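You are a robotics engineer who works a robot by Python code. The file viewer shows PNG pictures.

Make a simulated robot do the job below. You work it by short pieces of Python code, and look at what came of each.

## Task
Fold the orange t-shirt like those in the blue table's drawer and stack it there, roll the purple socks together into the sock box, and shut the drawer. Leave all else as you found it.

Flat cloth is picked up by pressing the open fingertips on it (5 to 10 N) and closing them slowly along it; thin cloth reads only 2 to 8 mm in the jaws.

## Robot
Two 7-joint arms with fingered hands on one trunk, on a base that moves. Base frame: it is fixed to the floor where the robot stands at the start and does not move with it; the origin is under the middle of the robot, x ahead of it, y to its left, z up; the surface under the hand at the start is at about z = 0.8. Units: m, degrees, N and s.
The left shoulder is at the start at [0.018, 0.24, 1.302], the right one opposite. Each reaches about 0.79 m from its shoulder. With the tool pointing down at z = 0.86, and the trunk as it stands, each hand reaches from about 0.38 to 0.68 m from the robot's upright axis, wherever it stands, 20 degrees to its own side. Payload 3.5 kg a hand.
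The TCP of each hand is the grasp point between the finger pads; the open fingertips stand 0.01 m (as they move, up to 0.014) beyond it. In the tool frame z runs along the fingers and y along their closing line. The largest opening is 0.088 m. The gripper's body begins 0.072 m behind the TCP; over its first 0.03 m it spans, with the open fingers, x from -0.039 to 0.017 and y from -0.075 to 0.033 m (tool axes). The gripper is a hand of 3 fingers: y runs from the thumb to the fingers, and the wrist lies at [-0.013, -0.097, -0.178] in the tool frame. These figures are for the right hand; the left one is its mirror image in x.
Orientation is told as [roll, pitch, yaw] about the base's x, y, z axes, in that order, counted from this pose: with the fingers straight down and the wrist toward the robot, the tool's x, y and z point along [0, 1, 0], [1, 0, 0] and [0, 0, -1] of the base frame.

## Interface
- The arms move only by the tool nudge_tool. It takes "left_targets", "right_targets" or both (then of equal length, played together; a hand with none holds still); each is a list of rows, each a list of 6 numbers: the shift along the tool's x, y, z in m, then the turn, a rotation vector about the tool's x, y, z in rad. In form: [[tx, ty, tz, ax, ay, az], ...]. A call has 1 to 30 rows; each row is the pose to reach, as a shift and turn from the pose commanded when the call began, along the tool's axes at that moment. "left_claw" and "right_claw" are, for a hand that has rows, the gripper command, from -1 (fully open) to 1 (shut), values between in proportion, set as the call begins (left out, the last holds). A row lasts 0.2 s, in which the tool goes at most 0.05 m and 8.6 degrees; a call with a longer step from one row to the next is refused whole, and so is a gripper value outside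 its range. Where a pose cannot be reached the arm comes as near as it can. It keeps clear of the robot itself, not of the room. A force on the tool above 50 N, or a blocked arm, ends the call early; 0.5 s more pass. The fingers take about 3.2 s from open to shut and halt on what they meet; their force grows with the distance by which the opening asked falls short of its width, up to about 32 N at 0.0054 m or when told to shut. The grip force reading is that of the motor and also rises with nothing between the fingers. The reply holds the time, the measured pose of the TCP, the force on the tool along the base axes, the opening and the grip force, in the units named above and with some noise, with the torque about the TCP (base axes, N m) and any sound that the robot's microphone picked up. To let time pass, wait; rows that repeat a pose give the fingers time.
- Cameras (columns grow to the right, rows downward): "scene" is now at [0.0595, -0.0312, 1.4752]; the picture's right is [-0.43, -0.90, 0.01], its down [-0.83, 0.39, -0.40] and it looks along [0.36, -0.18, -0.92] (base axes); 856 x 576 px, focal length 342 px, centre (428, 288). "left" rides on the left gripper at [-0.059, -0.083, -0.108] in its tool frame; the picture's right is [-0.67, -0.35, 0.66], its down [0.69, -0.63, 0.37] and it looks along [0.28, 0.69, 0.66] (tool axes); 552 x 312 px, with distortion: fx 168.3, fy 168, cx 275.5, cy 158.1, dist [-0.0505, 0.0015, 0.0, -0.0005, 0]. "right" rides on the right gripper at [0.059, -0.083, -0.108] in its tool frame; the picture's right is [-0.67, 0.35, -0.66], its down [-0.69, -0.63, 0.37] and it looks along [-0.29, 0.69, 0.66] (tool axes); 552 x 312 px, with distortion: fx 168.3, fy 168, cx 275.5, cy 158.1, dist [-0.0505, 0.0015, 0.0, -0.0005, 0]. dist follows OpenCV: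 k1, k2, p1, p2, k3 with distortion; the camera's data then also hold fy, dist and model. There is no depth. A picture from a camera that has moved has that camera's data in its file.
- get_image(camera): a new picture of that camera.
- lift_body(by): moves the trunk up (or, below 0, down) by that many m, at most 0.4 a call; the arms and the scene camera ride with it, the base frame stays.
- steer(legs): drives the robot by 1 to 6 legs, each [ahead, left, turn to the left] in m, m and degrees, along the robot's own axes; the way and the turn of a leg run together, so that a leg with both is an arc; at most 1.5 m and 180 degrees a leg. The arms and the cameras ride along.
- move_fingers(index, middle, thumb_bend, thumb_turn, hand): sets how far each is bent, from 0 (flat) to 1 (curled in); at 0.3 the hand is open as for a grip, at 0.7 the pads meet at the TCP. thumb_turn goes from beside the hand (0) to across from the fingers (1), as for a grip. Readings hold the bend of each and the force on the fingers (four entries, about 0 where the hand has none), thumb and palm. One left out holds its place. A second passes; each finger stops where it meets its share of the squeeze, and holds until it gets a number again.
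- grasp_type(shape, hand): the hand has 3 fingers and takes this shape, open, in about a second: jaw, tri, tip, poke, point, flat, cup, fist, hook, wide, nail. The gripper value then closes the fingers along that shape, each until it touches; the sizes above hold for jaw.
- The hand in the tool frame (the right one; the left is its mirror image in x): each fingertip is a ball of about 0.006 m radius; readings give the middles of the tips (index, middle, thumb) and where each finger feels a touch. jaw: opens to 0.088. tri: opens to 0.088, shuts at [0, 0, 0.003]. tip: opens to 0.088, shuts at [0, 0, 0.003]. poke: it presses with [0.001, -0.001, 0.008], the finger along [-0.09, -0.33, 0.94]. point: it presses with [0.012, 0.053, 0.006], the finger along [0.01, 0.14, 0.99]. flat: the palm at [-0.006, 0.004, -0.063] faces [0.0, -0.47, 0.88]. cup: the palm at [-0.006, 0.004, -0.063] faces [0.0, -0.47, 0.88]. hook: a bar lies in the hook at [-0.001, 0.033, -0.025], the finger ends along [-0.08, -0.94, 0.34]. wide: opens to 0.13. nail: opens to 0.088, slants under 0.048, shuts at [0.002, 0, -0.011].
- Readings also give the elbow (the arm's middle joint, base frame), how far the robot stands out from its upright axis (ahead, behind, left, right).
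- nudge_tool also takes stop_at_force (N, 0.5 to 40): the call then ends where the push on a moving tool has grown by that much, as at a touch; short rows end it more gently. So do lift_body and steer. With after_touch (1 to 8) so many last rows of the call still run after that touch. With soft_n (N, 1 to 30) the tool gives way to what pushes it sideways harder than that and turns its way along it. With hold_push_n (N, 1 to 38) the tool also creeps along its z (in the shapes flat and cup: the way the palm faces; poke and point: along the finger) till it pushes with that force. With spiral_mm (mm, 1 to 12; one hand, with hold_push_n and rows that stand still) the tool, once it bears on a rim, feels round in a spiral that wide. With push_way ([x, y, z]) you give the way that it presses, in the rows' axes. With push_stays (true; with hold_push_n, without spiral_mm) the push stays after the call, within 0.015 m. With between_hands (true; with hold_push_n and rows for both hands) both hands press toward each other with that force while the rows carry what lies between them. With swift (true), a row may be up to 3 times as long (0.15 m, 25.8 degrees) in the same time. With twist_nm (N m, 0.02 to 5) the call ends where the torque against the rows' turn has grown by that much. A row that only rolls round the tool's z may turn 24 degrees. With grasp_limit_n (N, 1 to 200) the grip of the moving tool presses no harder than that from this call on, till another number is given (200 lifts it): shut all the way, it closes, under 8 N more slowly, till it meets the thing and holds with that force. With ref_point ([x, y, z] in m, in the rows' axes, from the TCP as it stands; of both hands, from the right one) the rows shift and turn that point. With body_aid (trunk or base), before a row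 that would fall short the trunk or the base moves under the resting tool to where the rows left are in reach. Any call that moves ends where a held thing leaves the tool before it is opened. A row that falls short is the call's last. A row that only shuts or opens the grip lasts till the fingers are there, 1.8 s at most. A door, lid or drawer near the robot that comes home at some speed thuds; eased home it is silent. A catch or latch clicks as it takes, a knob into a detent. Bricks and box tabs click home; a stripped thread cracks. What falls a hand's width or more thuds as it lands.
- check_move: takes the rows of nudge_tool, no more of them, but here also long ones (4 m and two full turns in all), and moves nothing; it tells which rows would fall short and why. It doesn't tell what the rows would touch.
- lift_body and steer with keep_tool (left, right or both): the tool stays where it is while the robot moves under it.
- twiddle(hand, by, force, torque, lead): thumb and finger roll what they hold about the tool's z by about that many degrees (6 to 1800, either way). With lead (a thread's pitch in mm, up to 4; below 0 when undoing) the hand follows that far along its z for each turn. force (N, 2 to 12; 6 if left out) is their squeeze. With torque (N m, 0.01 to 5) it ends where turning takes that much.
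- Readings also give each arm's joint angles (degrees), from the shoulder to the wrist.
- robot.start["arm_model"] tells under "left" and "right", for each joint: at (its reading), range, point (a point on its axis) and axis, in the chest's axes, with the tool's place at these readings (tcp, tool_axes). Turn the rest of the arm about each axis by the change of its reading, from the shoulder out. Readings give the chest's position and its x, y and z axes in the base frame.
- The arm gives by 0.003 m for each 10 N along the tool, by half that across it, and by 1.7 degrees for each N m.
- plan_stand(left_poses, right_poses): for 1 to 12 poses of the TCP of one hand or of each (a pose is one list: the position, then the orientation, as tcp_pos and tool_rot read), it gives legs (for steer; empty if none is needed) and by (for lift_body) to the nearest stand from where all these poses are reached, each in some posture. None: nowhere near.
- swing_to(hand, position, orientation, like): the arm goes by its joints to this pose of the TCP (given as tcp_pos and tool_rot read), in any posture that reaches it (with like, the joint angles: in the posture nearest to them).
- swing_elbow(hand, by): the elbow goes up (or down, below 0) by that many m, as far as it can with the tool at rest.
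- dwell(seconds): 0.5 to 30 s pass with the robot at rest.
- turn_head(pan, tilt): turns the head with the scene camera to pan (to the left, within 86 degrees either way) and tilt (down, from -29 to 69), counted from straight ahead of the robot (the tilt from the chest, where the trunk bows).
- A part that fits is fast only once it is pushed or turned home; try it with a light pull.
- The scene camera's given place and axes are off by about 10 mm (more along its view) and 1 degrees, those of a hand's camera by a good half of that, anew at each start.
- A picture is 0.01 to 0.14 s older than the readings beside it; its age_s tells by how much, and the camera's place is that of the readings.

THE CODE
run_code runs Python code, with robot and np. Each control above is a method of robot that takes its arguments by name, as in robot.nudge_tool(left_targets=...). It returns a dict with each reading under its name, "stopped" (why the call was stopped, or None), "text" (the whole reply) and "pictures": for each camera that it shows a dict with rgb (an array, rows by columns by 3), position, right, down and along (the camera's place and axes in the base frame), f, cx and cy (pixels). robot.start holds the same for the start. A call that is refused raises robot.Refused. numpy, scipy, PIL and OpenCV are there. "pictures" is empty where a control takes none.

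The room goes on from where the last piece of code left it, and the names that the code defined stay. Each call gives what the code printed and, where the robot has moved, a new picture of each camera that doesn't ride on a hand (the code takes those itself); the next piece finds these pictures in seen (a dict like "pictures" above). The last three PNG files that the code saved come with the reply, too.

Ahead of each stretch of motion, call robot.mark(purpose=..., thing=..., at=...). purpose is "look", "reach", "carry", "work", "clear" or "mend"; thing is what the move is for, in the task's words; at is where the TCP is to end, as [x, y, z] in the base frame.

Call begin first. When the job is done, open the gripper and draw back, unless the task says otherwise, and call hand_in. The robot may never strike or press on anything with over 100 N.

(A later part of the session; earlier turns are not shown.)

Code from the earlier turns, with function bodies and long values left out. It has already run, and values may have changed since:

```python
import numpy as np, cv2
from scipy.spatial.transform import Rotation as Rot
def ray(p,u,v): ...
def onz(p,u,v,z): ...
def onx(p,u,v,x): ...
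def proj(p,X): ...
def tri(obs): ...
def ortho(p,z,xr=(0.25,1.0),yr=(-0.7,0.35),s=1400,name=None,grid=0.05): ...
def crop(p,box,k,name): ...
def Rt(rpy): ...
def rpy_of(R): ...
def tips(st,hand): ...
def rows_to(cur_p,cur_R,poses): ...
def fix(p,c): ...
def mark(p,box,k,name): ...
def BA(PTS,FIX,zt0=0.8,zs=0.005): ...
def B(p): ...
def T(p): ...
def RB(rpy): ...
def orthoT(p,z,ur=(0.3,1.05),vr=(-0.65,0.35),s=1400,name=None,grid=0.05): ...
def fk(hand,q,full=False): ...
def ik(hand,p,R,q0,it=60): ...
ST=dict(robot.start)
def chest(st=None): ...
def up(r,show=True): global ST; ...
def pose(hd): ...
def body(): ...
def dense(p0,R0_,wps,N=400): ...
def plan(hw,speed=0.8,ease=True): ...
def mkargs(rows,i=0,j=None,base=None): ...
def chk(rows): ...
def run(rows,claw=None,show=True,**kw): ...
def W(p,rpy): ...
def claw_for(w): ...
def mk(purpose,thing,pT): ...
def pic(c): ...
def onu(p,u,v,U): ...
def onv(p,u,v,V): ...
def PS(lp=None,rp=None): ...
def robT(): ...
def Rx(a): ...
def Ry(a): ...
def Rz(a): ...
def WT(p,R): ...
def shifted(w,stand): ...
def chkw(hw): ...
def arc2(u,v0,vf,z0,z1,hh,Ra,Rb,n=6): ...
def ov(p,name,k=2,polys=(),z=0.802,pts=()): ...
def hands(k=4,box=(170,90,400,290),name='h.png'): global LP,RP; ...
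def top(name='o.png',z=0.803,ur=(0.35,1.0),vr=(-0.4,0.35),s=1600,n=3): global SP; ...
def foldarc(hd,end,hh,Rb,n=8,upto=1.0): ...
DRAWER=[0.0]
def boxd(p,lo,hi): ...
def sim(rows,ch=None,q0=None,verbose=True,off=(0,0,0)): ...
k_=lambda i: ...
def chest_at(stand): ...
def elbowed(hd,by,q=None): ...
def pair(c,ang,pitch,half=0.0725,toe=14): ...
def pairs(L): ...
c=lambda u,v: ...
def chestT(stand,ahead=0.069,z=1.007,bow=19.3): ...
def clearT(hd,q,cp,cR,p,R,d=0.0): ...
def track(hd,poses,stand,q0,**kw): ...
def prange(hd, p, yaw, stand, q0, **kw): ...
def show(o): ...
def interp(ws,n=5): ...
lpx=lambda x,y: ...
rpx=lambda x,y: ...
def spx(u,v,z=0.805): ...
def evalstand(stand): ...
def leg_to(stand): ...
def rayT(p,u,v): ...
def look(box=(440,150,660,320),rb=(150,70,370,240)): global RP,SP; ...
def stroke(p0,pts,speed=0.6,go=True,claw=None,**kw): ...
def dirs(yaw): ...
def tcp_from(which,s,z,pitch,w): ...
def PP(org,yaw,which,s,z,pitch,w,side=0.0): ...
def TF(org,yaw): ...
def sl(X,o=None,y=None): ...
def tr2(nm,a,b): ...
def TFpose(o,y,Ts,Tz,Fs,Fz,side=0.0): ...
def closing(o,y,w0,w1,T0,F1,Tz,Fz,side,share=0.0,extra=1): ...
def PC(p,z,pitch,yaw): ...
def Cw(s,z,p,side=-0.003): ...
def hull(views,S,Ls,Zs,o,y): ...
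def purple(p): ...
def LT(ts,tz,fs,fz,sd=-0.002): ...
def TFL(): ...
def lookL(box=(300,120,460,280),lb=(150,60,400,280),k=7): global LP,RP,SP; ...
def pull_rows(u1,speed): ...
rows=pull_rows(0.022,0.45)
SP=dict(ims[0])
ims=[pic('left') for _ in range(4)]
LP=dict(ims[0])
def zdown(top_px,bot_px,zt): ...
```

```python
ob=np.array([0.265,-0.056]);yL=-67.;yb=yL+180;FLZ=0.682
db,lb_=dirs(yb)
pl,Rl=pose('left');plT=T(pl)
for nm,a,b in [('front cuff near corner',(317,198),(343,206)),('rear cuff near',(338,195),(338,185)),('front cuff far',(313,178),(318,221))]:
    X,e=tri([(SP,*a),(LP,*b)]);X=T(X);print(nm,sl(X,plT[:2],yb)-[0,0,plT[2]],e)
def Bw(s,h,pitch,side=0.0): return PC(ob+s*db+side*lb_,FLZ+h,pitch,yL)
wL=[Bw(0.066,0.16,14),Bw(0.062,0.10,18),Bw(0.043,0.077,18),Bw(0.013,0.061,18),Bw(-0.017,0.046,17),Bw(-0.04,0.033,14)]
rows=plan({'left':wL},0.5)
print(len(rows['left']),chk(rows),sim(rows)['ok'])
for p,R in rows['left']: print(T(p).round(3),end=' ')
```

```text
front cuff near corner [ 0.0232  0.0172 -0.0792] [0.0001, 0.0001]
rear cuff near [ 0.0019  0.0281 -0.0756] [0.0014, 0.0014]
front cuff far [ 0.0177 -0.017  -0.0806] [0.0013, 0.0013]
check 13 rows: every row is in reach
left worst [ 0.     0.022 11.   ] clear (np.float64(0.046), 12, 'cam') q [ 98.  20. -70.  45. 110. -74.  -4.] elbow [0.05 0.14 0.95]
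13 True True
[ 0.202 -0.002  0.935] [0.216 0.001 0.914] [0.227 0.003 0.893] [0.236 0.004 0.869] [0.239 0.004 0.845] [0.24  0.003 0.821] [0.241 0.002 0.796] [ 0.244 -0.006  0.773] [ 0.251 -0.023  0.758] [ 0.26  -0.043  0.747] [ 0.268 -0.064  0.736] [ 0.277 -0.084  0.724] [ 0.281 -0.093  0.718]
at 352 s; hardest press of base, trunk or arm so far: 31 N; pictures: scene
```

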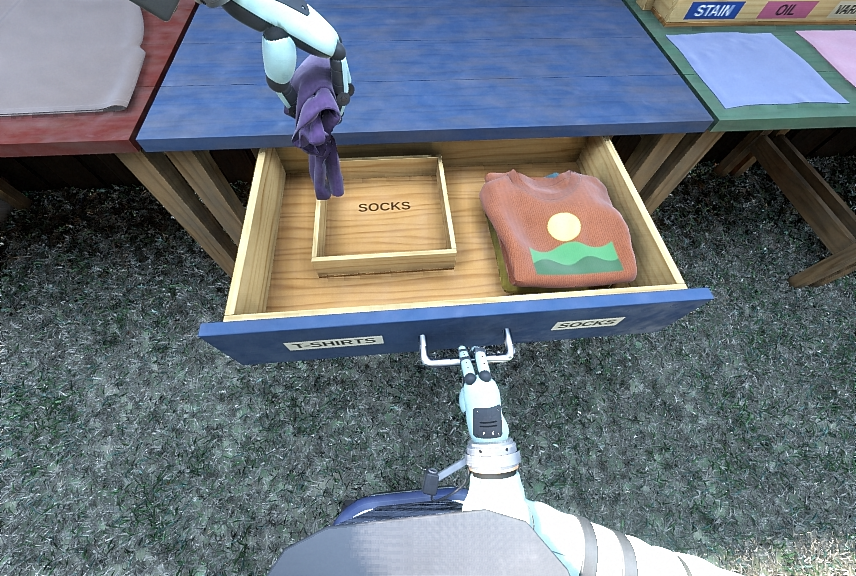

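```python
wL=[Bw(0.058,0.16,14),Bw(0.054,0.10,18),Bw(0.036,0.076,18),Bw(0.008,0.060,18),Bw(-0.02,0.045,16),Bw(-0.04,0.033,13)]
rows=plan({'left':wL},0.42)
def TFB():
    t=[T(x) for x in tips(ST,'left')];f=(t[0]+t[1])/2
    print('L thumb (s,side,h)',sl(t[2],ob,yb)-[0,0,FLZ],'fingers',sl(f,ob,yb)-[0,0,FLZ],ST.get('left_finger forces'))
if chk(rows) and sim(rows)['ok']:
    mk('carry','purple socks',T(wL[-1][0]))
    r=run(rows);TFB();lookL(box=(300,130,480,290),lb=(150,60,420,300))
```

```text
check 15 rows: every row is in reach
left worst [ 0.     0.016 13.   ] clear (np.float64(0.045), 14, 'cam') q [ 97.  21. -70.  46. 110. -73.  -4.] elbow [0.05 0.14 0.95]
t 356.1 stopped: None
  left T [ 0.2806 -0.0944  0.7185] [  0.   13.1 -67. ] F [0.0, -0.1, 0.8] w 0.0099 gf 32.1 q [96.6, 21.4, -68.7, 47.3, 108.8, -73.7, -3.5] elb [0.05 0.14 0.95]
  right T [ 0.022  -0.1622  0.711 ] [  0.7 -66.2  -0.9] F [6.2, 5.1, -3.4] w 0.0 gf 31.7 q [9.9, 29.7, -59.8, 121.1, -76.2, -79.3, 117.4] elb [-0.3  -0.43  0.72]
  * left joints allow a turn about the tool's z of: [10.0, -100.0]
  * hardest press of base, trunk or arm so far: 31 N
  * stops so far: 1
L thumb (s,side,h) [-0.0335 -0.0035  0.0374] fingers [-0.053  -0.0008  0.0309] [0.1, 0.0, 0.1, 0.0, 0.0, 0.0]
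at 356 s; hardest press of base, trunk or arm so far: 31 N; pictures: scene, c.png, l.png
```

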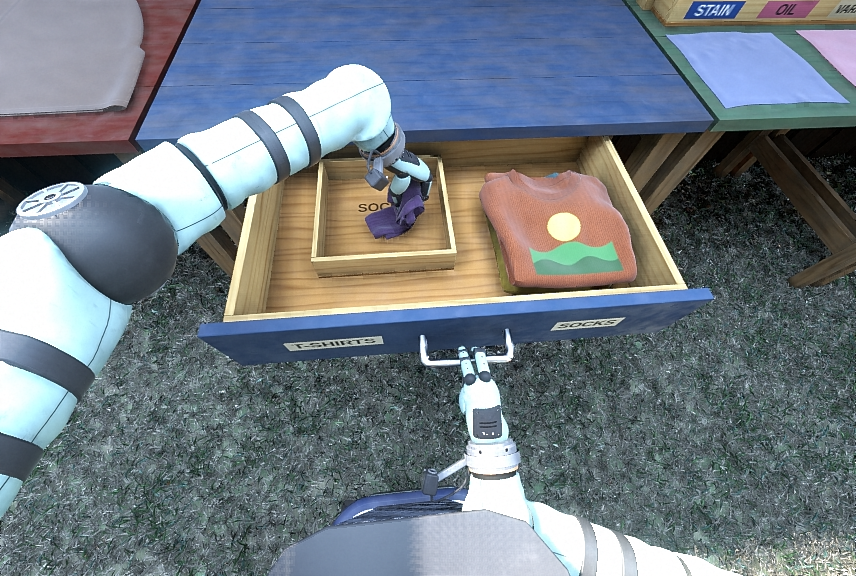

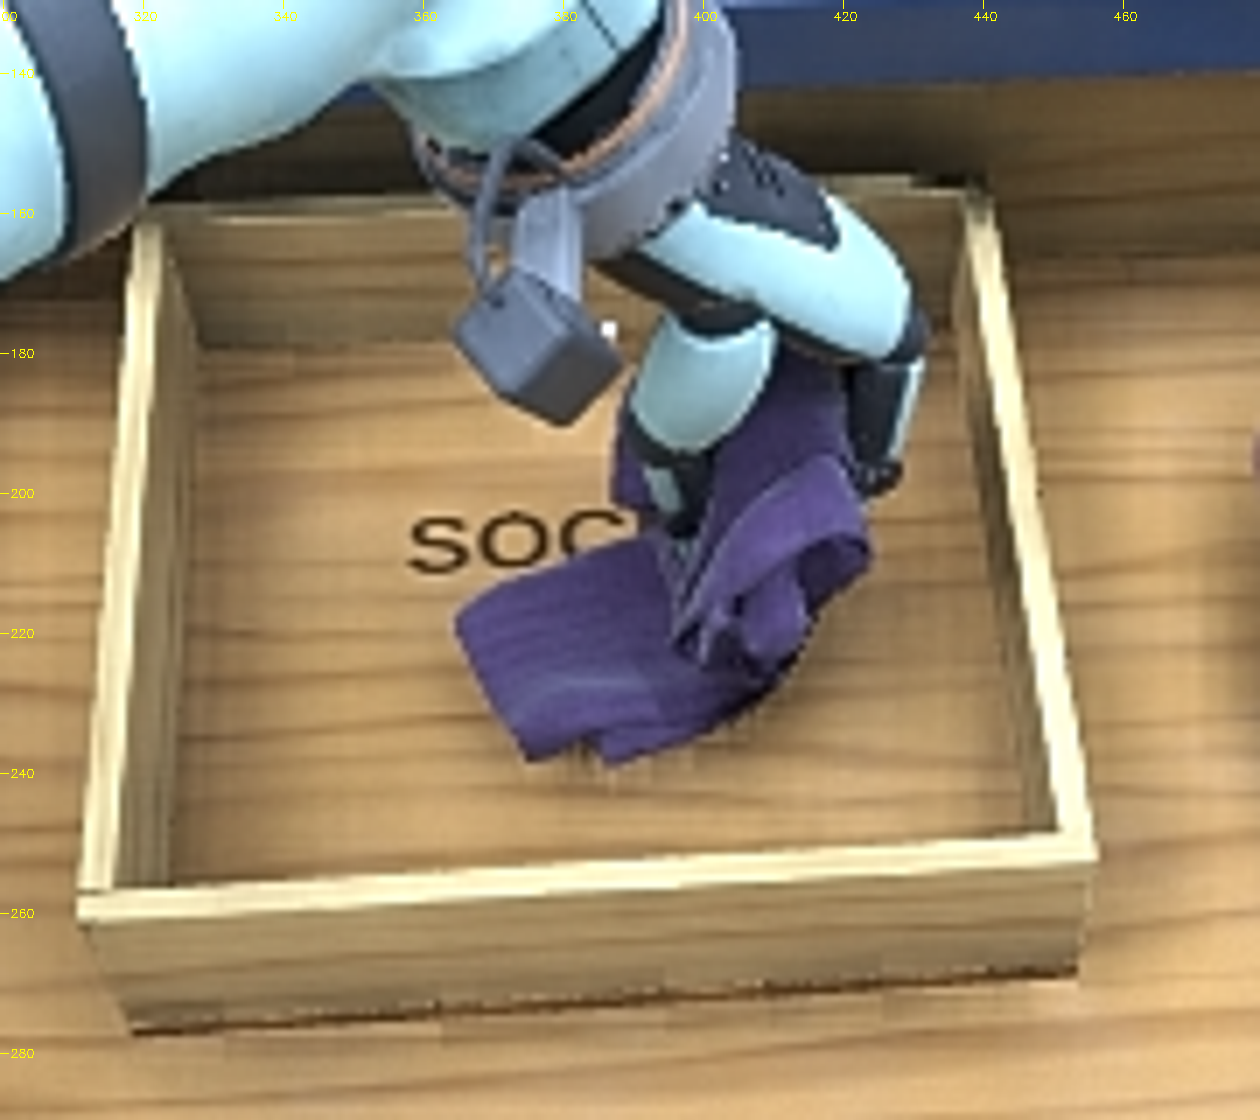

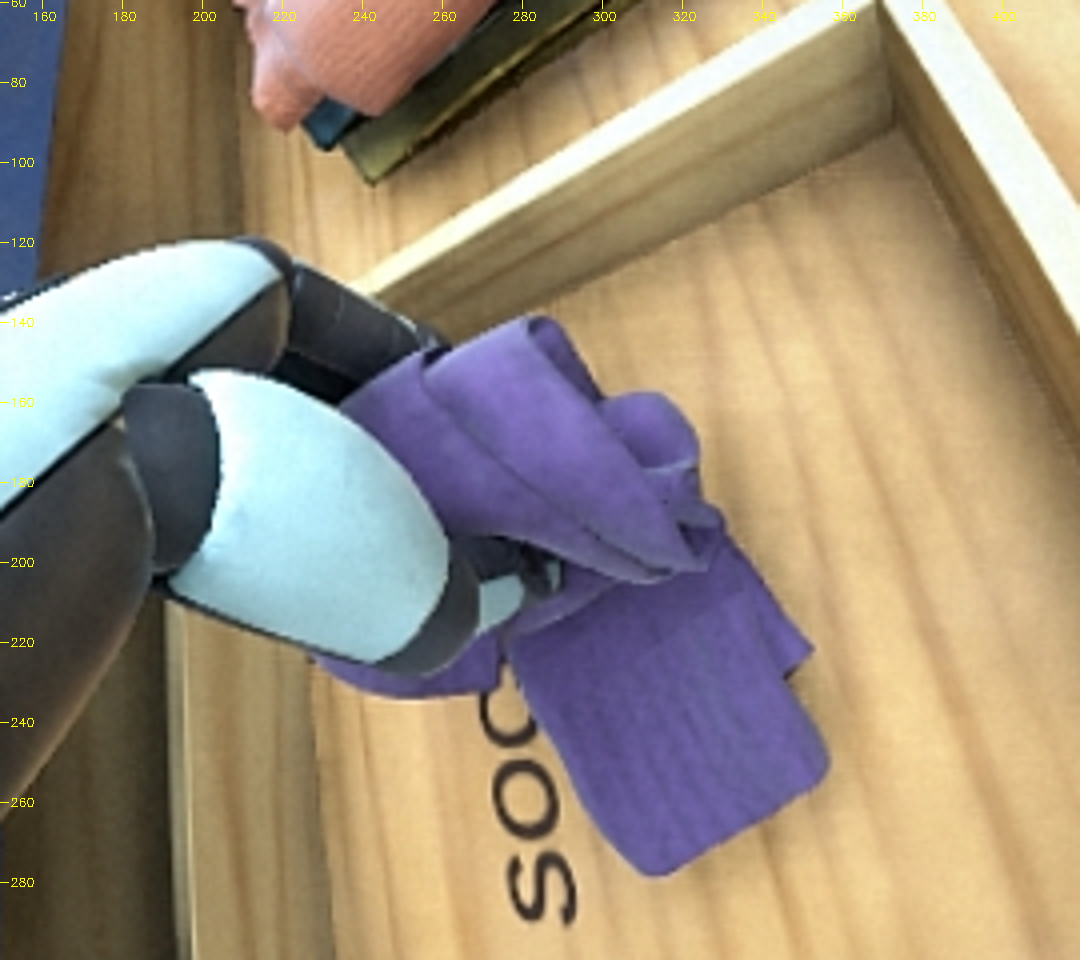

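```python
for nm,a,b in [('top cuff near',(375.5,238),(356,251)),('top cuff far',(364.5,219),(312,278)),('low cuff near',(386,238.5),(353,222)),('O',(374,207.5),(281,259)),('S',(362,208.5),(285,281.5)),('core front near',(396,221),(325,202)),('core rear near',(423,207),(284,139))]:
    X,e=tri([(SP,*a),(LP,*b)]);X=T(X);print(nm,X.round(4),sl(X,ob,yb)-[0,0,FLZ],e)
```

```text
top cuff near [ 0.2444 -0.0399  0.6861] [0.0229 0.0127 0.0041] [0.0002, 0.0002]
top cuff far [ 0.2862 -0.0223  0.6878] [ 0.0227 -0.0327  0.0058] [0.001, 0.001]
low cuff near [ 0.2392 -0.0595  0.6895] [0.0068 0.0251 0.0075] [0.0012, 0.0012]
O [ 0.3158 -0.0389  0.6845] [-0.0041 -0.0534  0.0025] [0.0003, 0.0003]
S [ 0.3237 -0.0158  0.6741] [ 0.014  -0.0698 -0.0079] [0.0009, 0.0009]
core front near [ 0.244  -0.0778  0.7284] [-0.0119  0.0279  0.0464] [0.0003, 0.0003]
core rear near [ 0.2543 -0.1228  0.7456] [-0.0573  0.036   0.0636] [0.0011, 0.0011]
at 356 s; hardest press of base, trunk or arm so far: 31 N; pictures: none, as the robot has not moved
```

```python
wL=[Bw(-0.033,0.035,0,-0.003),Bw(-0.024,0.033,-13,-0.005),Bw(-0.022,0.027,-19,-0.005)]
rows=plan({'left':wL},0.7)
if chk(rows) and sim(rows)['ok']:
    mk('carry','purple socks',T(wL[-1][0]))
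    r=run(rows);TFB();lookL(box=(320,140,470,280),lb=(150,60,420,300),k=8)
```

```text
check 7 rows: every row is in reach
left worst [0.    0.025 5.   ] clear (np.float64(-0.01), 6, 'cam') q [ 75.  36. -54.  71. 105. -43. -25.] elbow [0.01 0.26 0.87]
at 356 s; hardest press of base, trunk or arm so far: 31 N; pictures: scene
```

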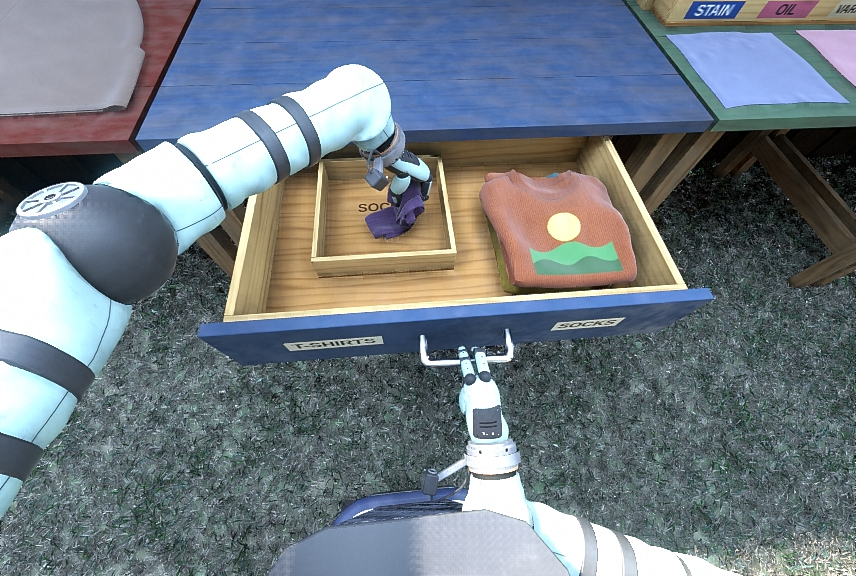

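```python
def fine(rows,hd='left'):
    d=DRAWER[0];f=0.383-d
    boxes={'table':([0.373,-3,0.772],[1.1,3,0.80]),'front':([f,-0.5,0.64],[f+0.04,0.17,0.774]),'lwall':([f,0.13,0.66],[0.6,0.17,0.772]),
           'boxF':([0.175,-0.17,0.68],[0.188,0.057,0.725]),'boxL':([0.175,0.046,0.68],[0.4,0.057,0.725]),'boxR':([0.175,-0.17,0.68],[0.4,-0.16,0.725]),'stack':([0.09,-0.46,0.68],[0.37,-0.22,0.745])}
    cp,cR=chest();q=np.array(ST[hd+'_joint angles']);cl=(9,)
    for i,(p,R) in enumerate(rows[hd]):
        q,e,ea=ik(hd,cR.T@(p-cp),cR.T@R,q);pts=fk(hd,q,True)[2];sh,el,w1,w2=[T(cp+cR@pts[k]) for k in (1,3,5,6)]
        sx=1 if hd=='right' else -1
        P=[('elbow',el,0.065),('wrist',w1,0.05),('w2',w2,0.045),('cam',T(p+R@np.array([sx*0.059,-0.083,-0.108])),0.03),('flange',T(p+R@np.array([-sx*0.012,-0.05,-0.11])),0.045),('knuckle',T(p+R@np.array([-sx*0.005,0.04,-0.04])),0.018)]+[('fore',el+(w1-el)*t,0.05) for t in (0.25,0.5,0.75)]
        for nm,x,rad in P:
            for bn,(lo,hi) in boxes.items():
                c=boxd(x,lo,hi)-rad
                if c<cl[0]: cl=(round(float(c),3),i,nm,bn)
    print('fine',cl);return cl[0]>0.012
if fine(rows):
    mk('carry','purple socks',T(wL[-1][0]))
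    r=run(rows);TFB();lookL(box=(320,140,470,280),lb=(150,60,420,300),k=8)
```

```text
fine (0.019, 0, 'knuckle', 'boxR')
t 358.0 stopped: None
  left T [ 0.2772 -0.0732  0.7124] [ -0.2 -19.2 -66.9] F [0.9, -1.9, 0.4] w 0.0086 gf 32.2 q [75.5, 36.9, -55.2, 71.8, 105.6, -42.4, -25.6] elb [0.01 0.26 0.88]
  right T [ 0.022  -0.1621  0.7109] [  0.6 -66.2  -0.8] F [5.6, 4.4, -3.1] w 0.0 gf 32.2 q [9.9, 29.8, -59.7, 121.0, -76.2, -79.2, 117.5] elb [-0.3  -0.43  0.72]
  * left joints allow a turn about the tool's z of: [50.0, -10.0]
  * hardest press of base, trunk or arm so far: 31 N
  * stops so far: 1
L thumb (s,side,h) [-0.015  -0.0097  0.0287] fingers [-0.0344 -0.0069  0.0321] [0.0, 0.0, 0.1, 0.0, 0.0, 0.1]
at 358 s; hardest press of base, trunk or arm so far: 31 N; pictures: scene, c.png, l.png
```

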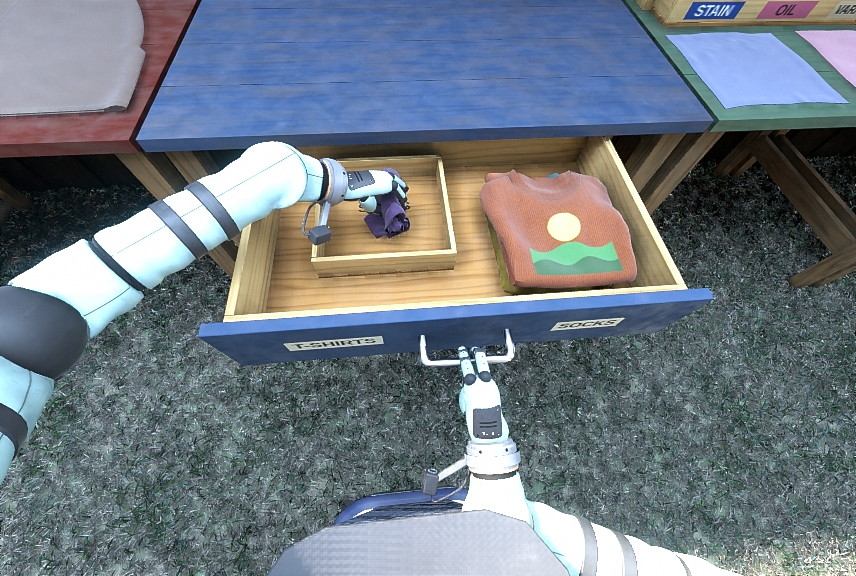

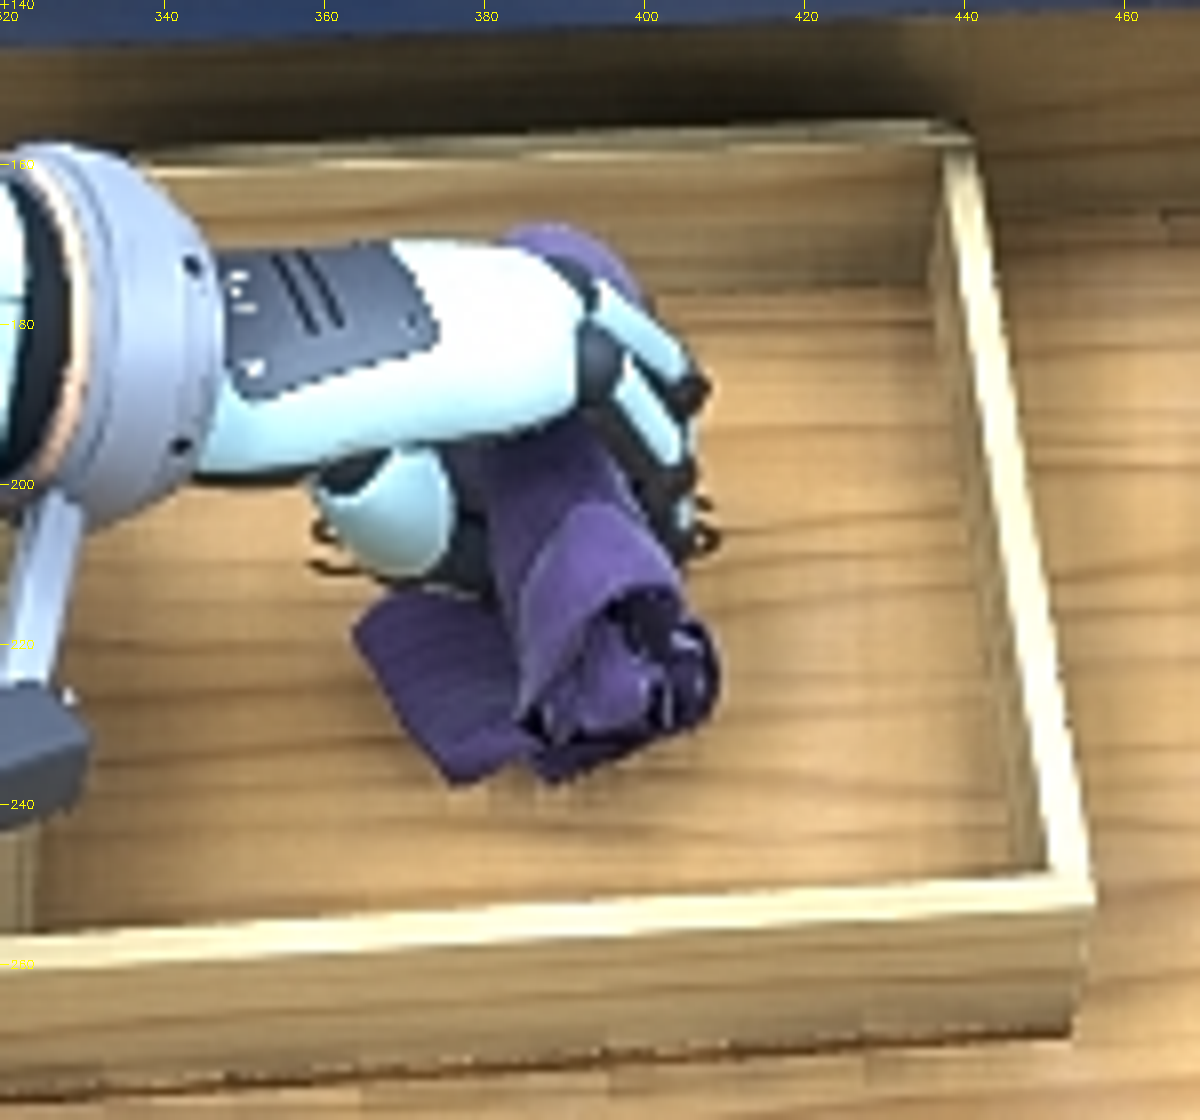

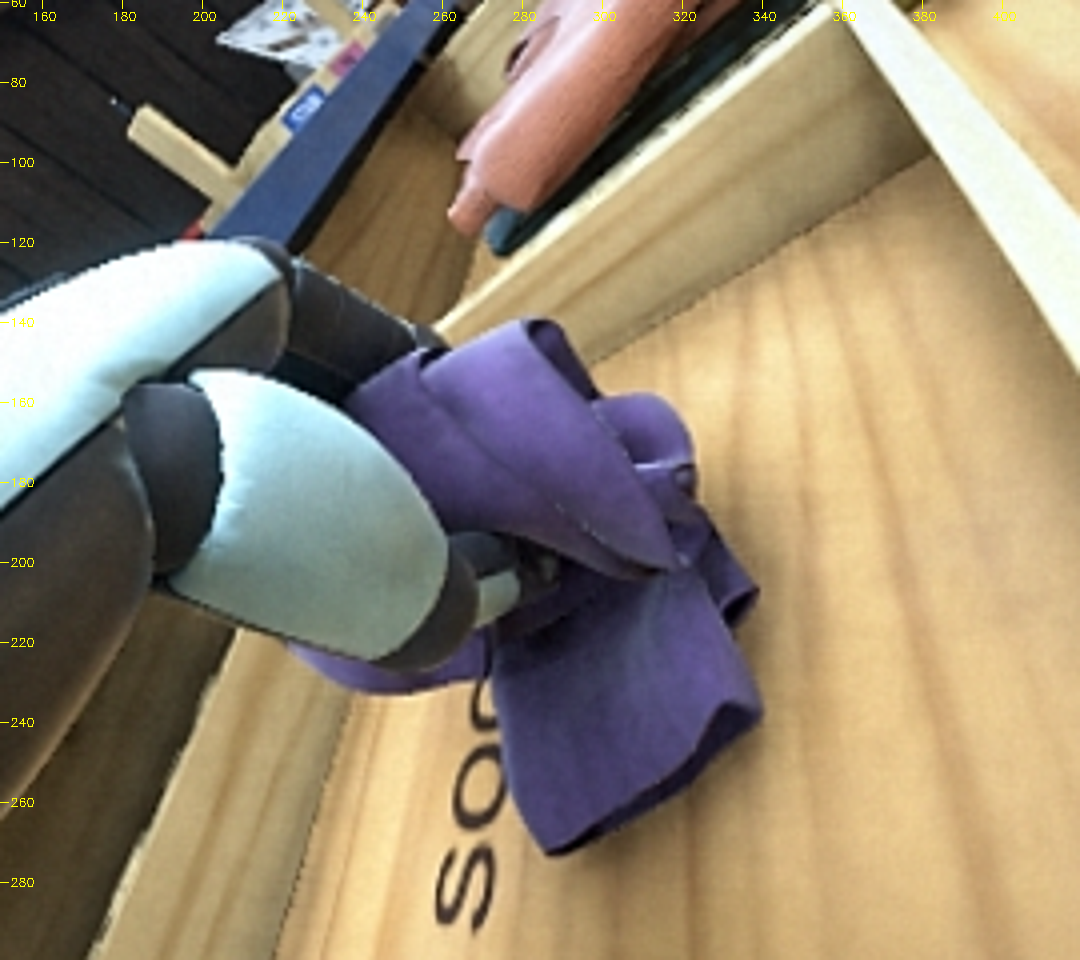

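```python
def LB(ts,th,fs,fh,sd=-0.005): return TFpose(ob,yL,-ts,FLZ+th,-fs,FLZ+fh,-sd)
seq=[]
Ls_=[0.021,0.023,0.0275,0.033,0.0385,0.044,0.0495,0.055,0.0605,0.066,0.0715,0.077,0.081]
pis=[-15,-9,-4,0,2.5,4,5,5.5,6,6,6,6,6]
fhs=[0.029,0.0265,0.025,0.024,0.0235,0.023,0.023,0.023,0.023,0.023,0.023,0.023,0.023]
for L,pi,fh in zip(Ls_,pis,fhs):
    fs=-0.0335;a=np.radians(pi+np.degrees(0.001/L))
    p,w,pp=LB(fs+L*np.cos(a),fh+L*np.sin(a),fs,fh);seq.append(p);print(round(fs+L*np.cos(a),4),round(fh+L*np.sin(a),4),round(w,3),round(pp,1))
rows={'left':seq}
if chk(rows) and fine(rows):
    mk('clear','purple socks',T(seq[-1][0]))
    r=run(rows,claw={'left':claw_for(0.069)});TFB();lookL(box=(320,140,470,280),lb=(150,60,420,300),k=8)
```

```text
-0.013 0.0245 0.009 -15.0
-0.0106 0.0239 0.011 -9.0
-0.006 0.0241 0.016 -4.0
-0.0005 0.025 0.021 -0.0
0.0049 0.0262 0.026 2.5
0.0103 0.0271 0.032 4.0
0.0157 0.0283 0.037 5.0
0.0211 0.0293 0.043 5.5
0.0266 0.0303 0.048 6.0
0.032 0.0309 0.054 6.0
0.0375 0.0315 0.06 6.0
0.043 0.032 0.065 6.0
0.0469 0.0325 0.069 6.0
check 13 rows: every row is in reach
fine (0.04, 0, 'cam', 'boxF')
t 360.9 stopped: None
  left T [ 0.2675 -0.0481  0.713 ] [  0.4   5.7 -67. ] F [0.7, -2.7, 0.4] w 0.0685 gf 0.0 q [89.3, 35.8, -67.6, 67.4, 105.2, -64.2, -3.4] elb [0.04 0.23 0.94]
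  right T [ 0.0219 -0.1622  0.7109] [  0.6 -66.2  -0.8] F [5.4, 4.0, -3.5] w 0.0 gf 32.1 q [9.9, 29.8, -59.7, 121.0, -76.2, -79.2, 117.5] elb [-0.3  -0.43  0.72]
  * left joints allow a turn about the tool's z of: [40.0, -140.0]
  * hardest press of base, trunk or arm so far: 31 N
  * stops so far: 1
L thumb (s,side,h) [ 0.0472 -0.0059  0.0317] fingers [-0.034  -0.0074  0.024 ] [0.1, 0.0, 0.1, 0.0, 0.0, 0.0]
at 361 s; hardest press of base, trunk or arm so far: 31 N; pictures: scene, c.png, l.png
```

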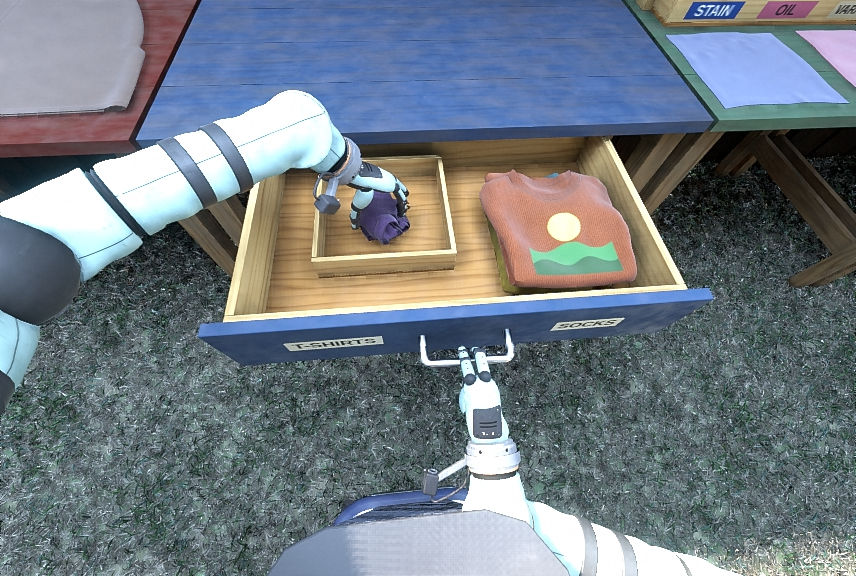

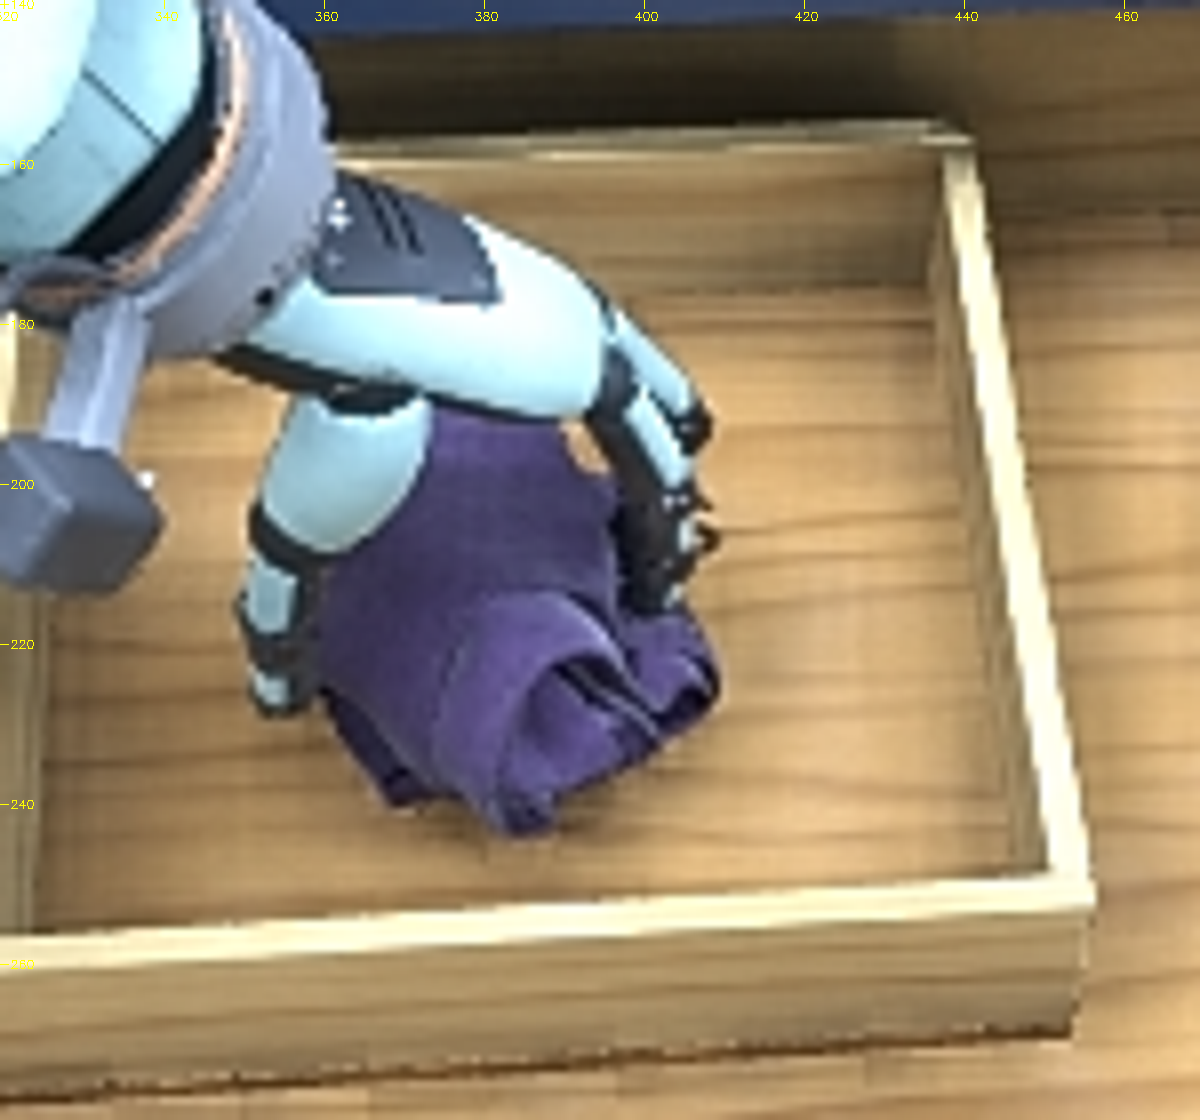

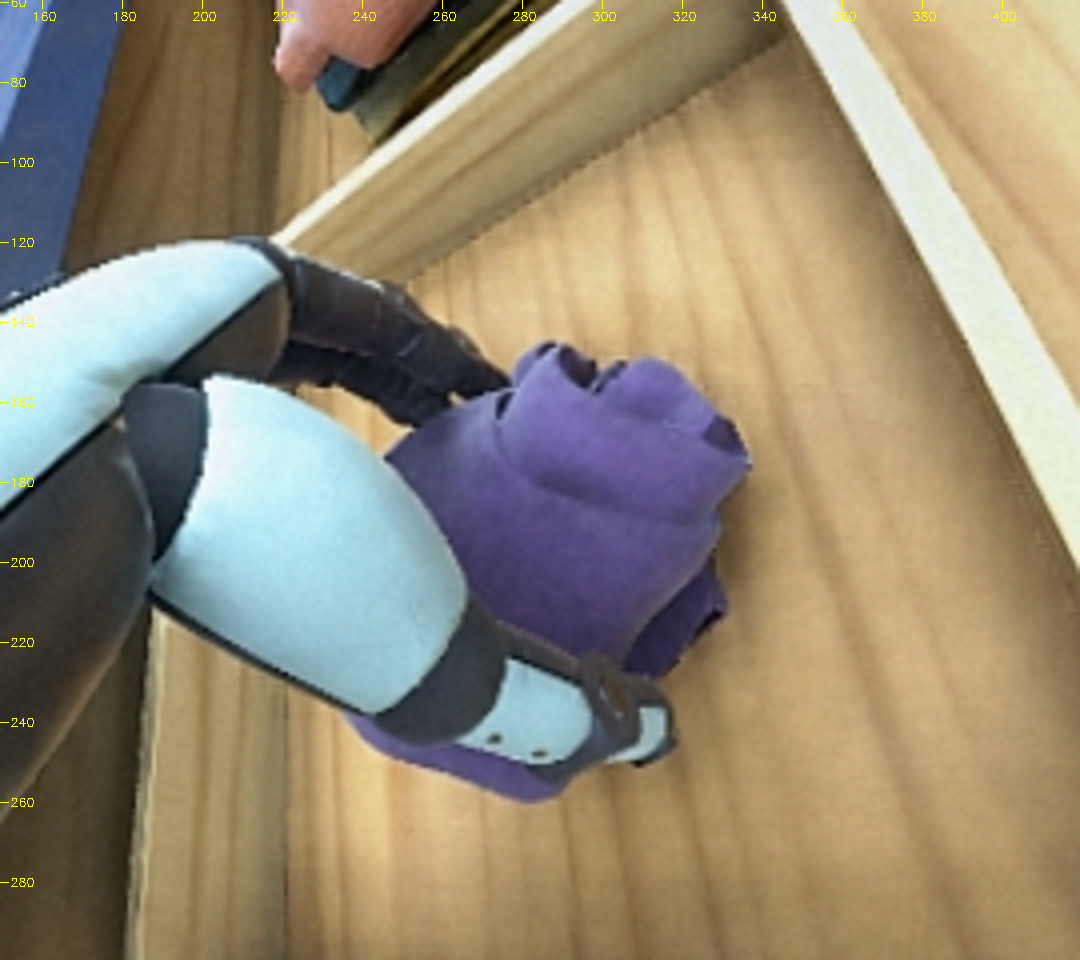

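```python
pl,Rl=pose('left');plT=T(pl)
pre=[W(plT+[*(0.002*db),0.002],[0,5.7,-67]),W(plT+[*(0.004*db),0.007],[0,5.7,-67]),W(plT+[*(0.005*db),0.016],[0,5.7,-67]),W(plT+[*(0.005*db),0.032],[0,5.7,-67])]
wL=[W(plT+[*(0.005*db),0.075],[0,5,-66]),W([0.215,0.02,0.87],[0,2,-55]),W([0.15,0.16,0.93],[0,0,-35])]
rows=plan({'left':wL},0.7)
rr=[x for x in rows['left'] if T(x[0])[2]>plT[2]+0.045]
rows={'left':pre+rr};rr=rows['left']
st=[(np.linalg.norm(q[0]-p[0]),np.degrees(Rot.from_matrix(p[1].T@q[1]).magnitude())) for p,q in zip(rr[:-1],rr[1:])];print(np.round(st,3).T)
if max(s[0] for s in st)<0.05 and chk(rows) and fine(rows):
    mk('clear','purple socks',T(wL[-1][0]))
    r=run(rows,claw={'left':-1})
    ims=[pic('scene') for _ in range(5)];SP=dict(ims[0]);SP['rgb']=np.mean([i['rgb'] for i in ims],0).astype(np.uint8)
    ims=[pic('left') for _ in range(3)];LP=dict(ims[0]);LP['rgb']=np.mean([i['rgb'] for i in ims],0).astype(np.uint8)
    mark(SP,(320,140,470,280),8,'c.png');mark(LP,(130,20,430,260),4,'l.png')
```

```text
[[0.005 0.009 0.016 0.017 0.033 0.033 0.033 0.033 0.033 0.033 0.033 0.033 0.033 0.016]
 [0.    0.    0.    0.763 1.243 3.365 2.939 2.971 3.872 4.126 3.984 3.865 3.753 1.833]]
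check 15 rows: every row is in reach
fine (0.062, 0, 'knuckle', 'boxR')
t 364.9 stopped: None
  left T [0.1508 0.1581 0.9311] [  0.2   0.3 -35.2] F [-0.2, -1.3, 1.4] w 0.0853 gf 0.1 q [97.1, 93.4, -60.8, 119.8, 114.9, -69.9, 38.7] elb [-0.12  0.43  1.08]
  right T [ 0.0219 -0.162   0.7109] [  0.5 -66.2  -0.6] F [4.7, 3.0, -3.5] w 0.0 gf 31.8 q [9.9, 29.8, -59.7, 120.9, -76.2, -79.2, 117.6] elb [-0.3  -0.44  0.72]
  * left joints allow a turn about the tool's z of: [70.0, -130.0]
  * hardest press of base, trunk or arm so far: 31 N
  * stops so far: 1
at 365 s; hardest press of base, trunk or arm so far: 31 N; pictures: scene, c.png, l.png
```

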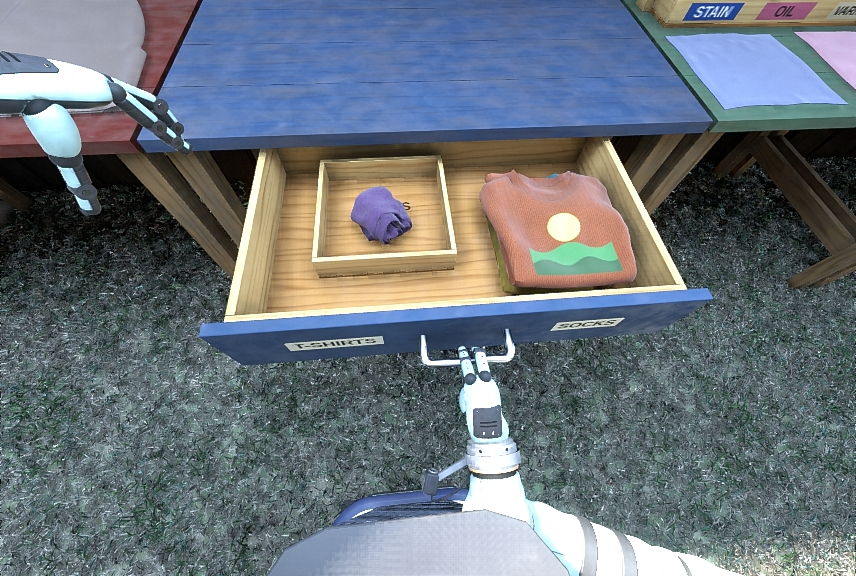

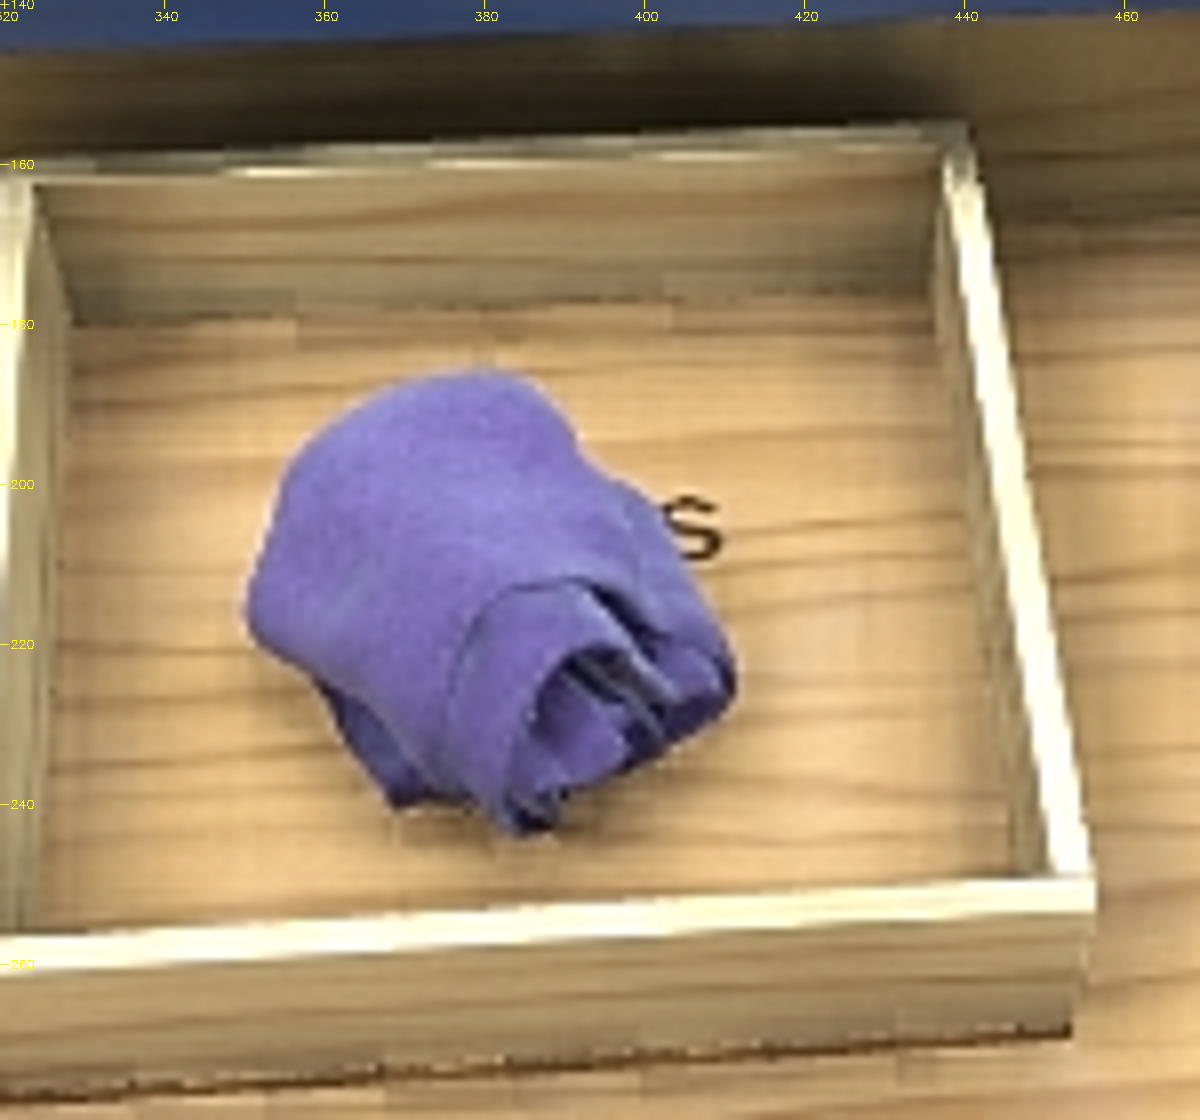

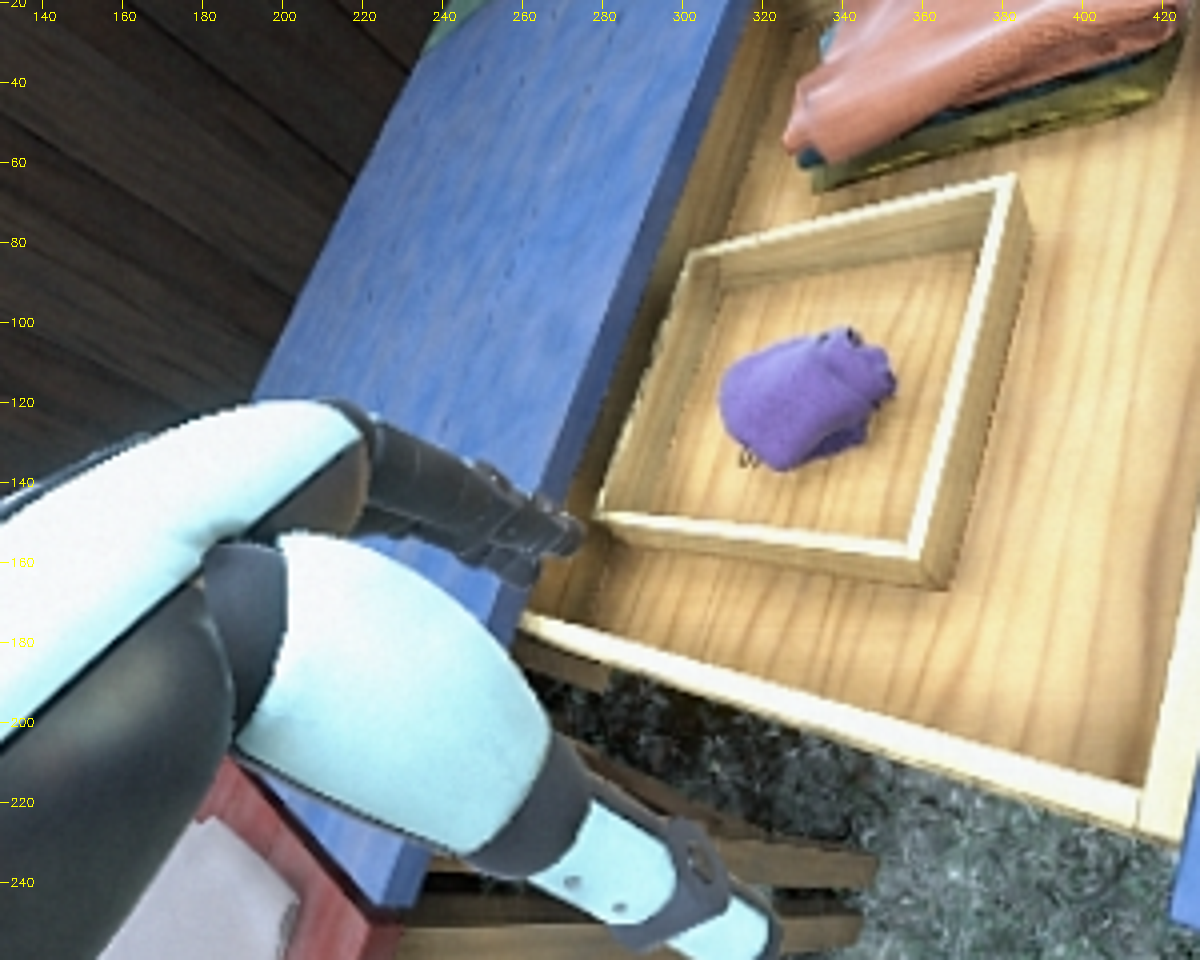

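```python
import time
for nm,a,b in [('roll top edge',(391,211),(332,109)),('roll near tip',(385,243),(353,115)),('cuff',(369,240),(345,129)),('roll left',(351,216),(325,137))]:
    X,e=tri([(SP,*a),(LP,*b)]);print(nm,T(X).round(3),e)
A0=SP['rgb'].astype(float)
time.sleep(2.5)
ims=[pic('scene') for _ in range(5)];S2=dict(ims[0]);S2['rgb']=np.mean([i['rgb'] for i in ims],0).astype(np.uint8)
def pm(p):
    a=p['rgb'][170:260,335:430].astype(float);return (a[...,2]>a[...,1]*1.1)
m1,m2=pm(SP),pm(S2);print(m1.sum(),m2.sum(),(m1^m2).sum())
mark(S2,(460,150,660,310),6,'c.png');mark(LP,(290,0,470,100),7,'l.png')
```

```text
roll top edge [ 0.278 -0.07   0.715] [0.0008, 0.0008]
roll near tip [ 0.225 -0.057  0.7  ] [0.0021, 0.0021]
cuff [ 0.242 -0.028  0.687] [0.0013, 0.0013]
roll left [0.281 0.001 0.704] [0.0013, 0.0013]
2323 2325 4
at 365 s; hardest press of base, trunk or arm so far: 31 N; pictures: c.png, l.png
```

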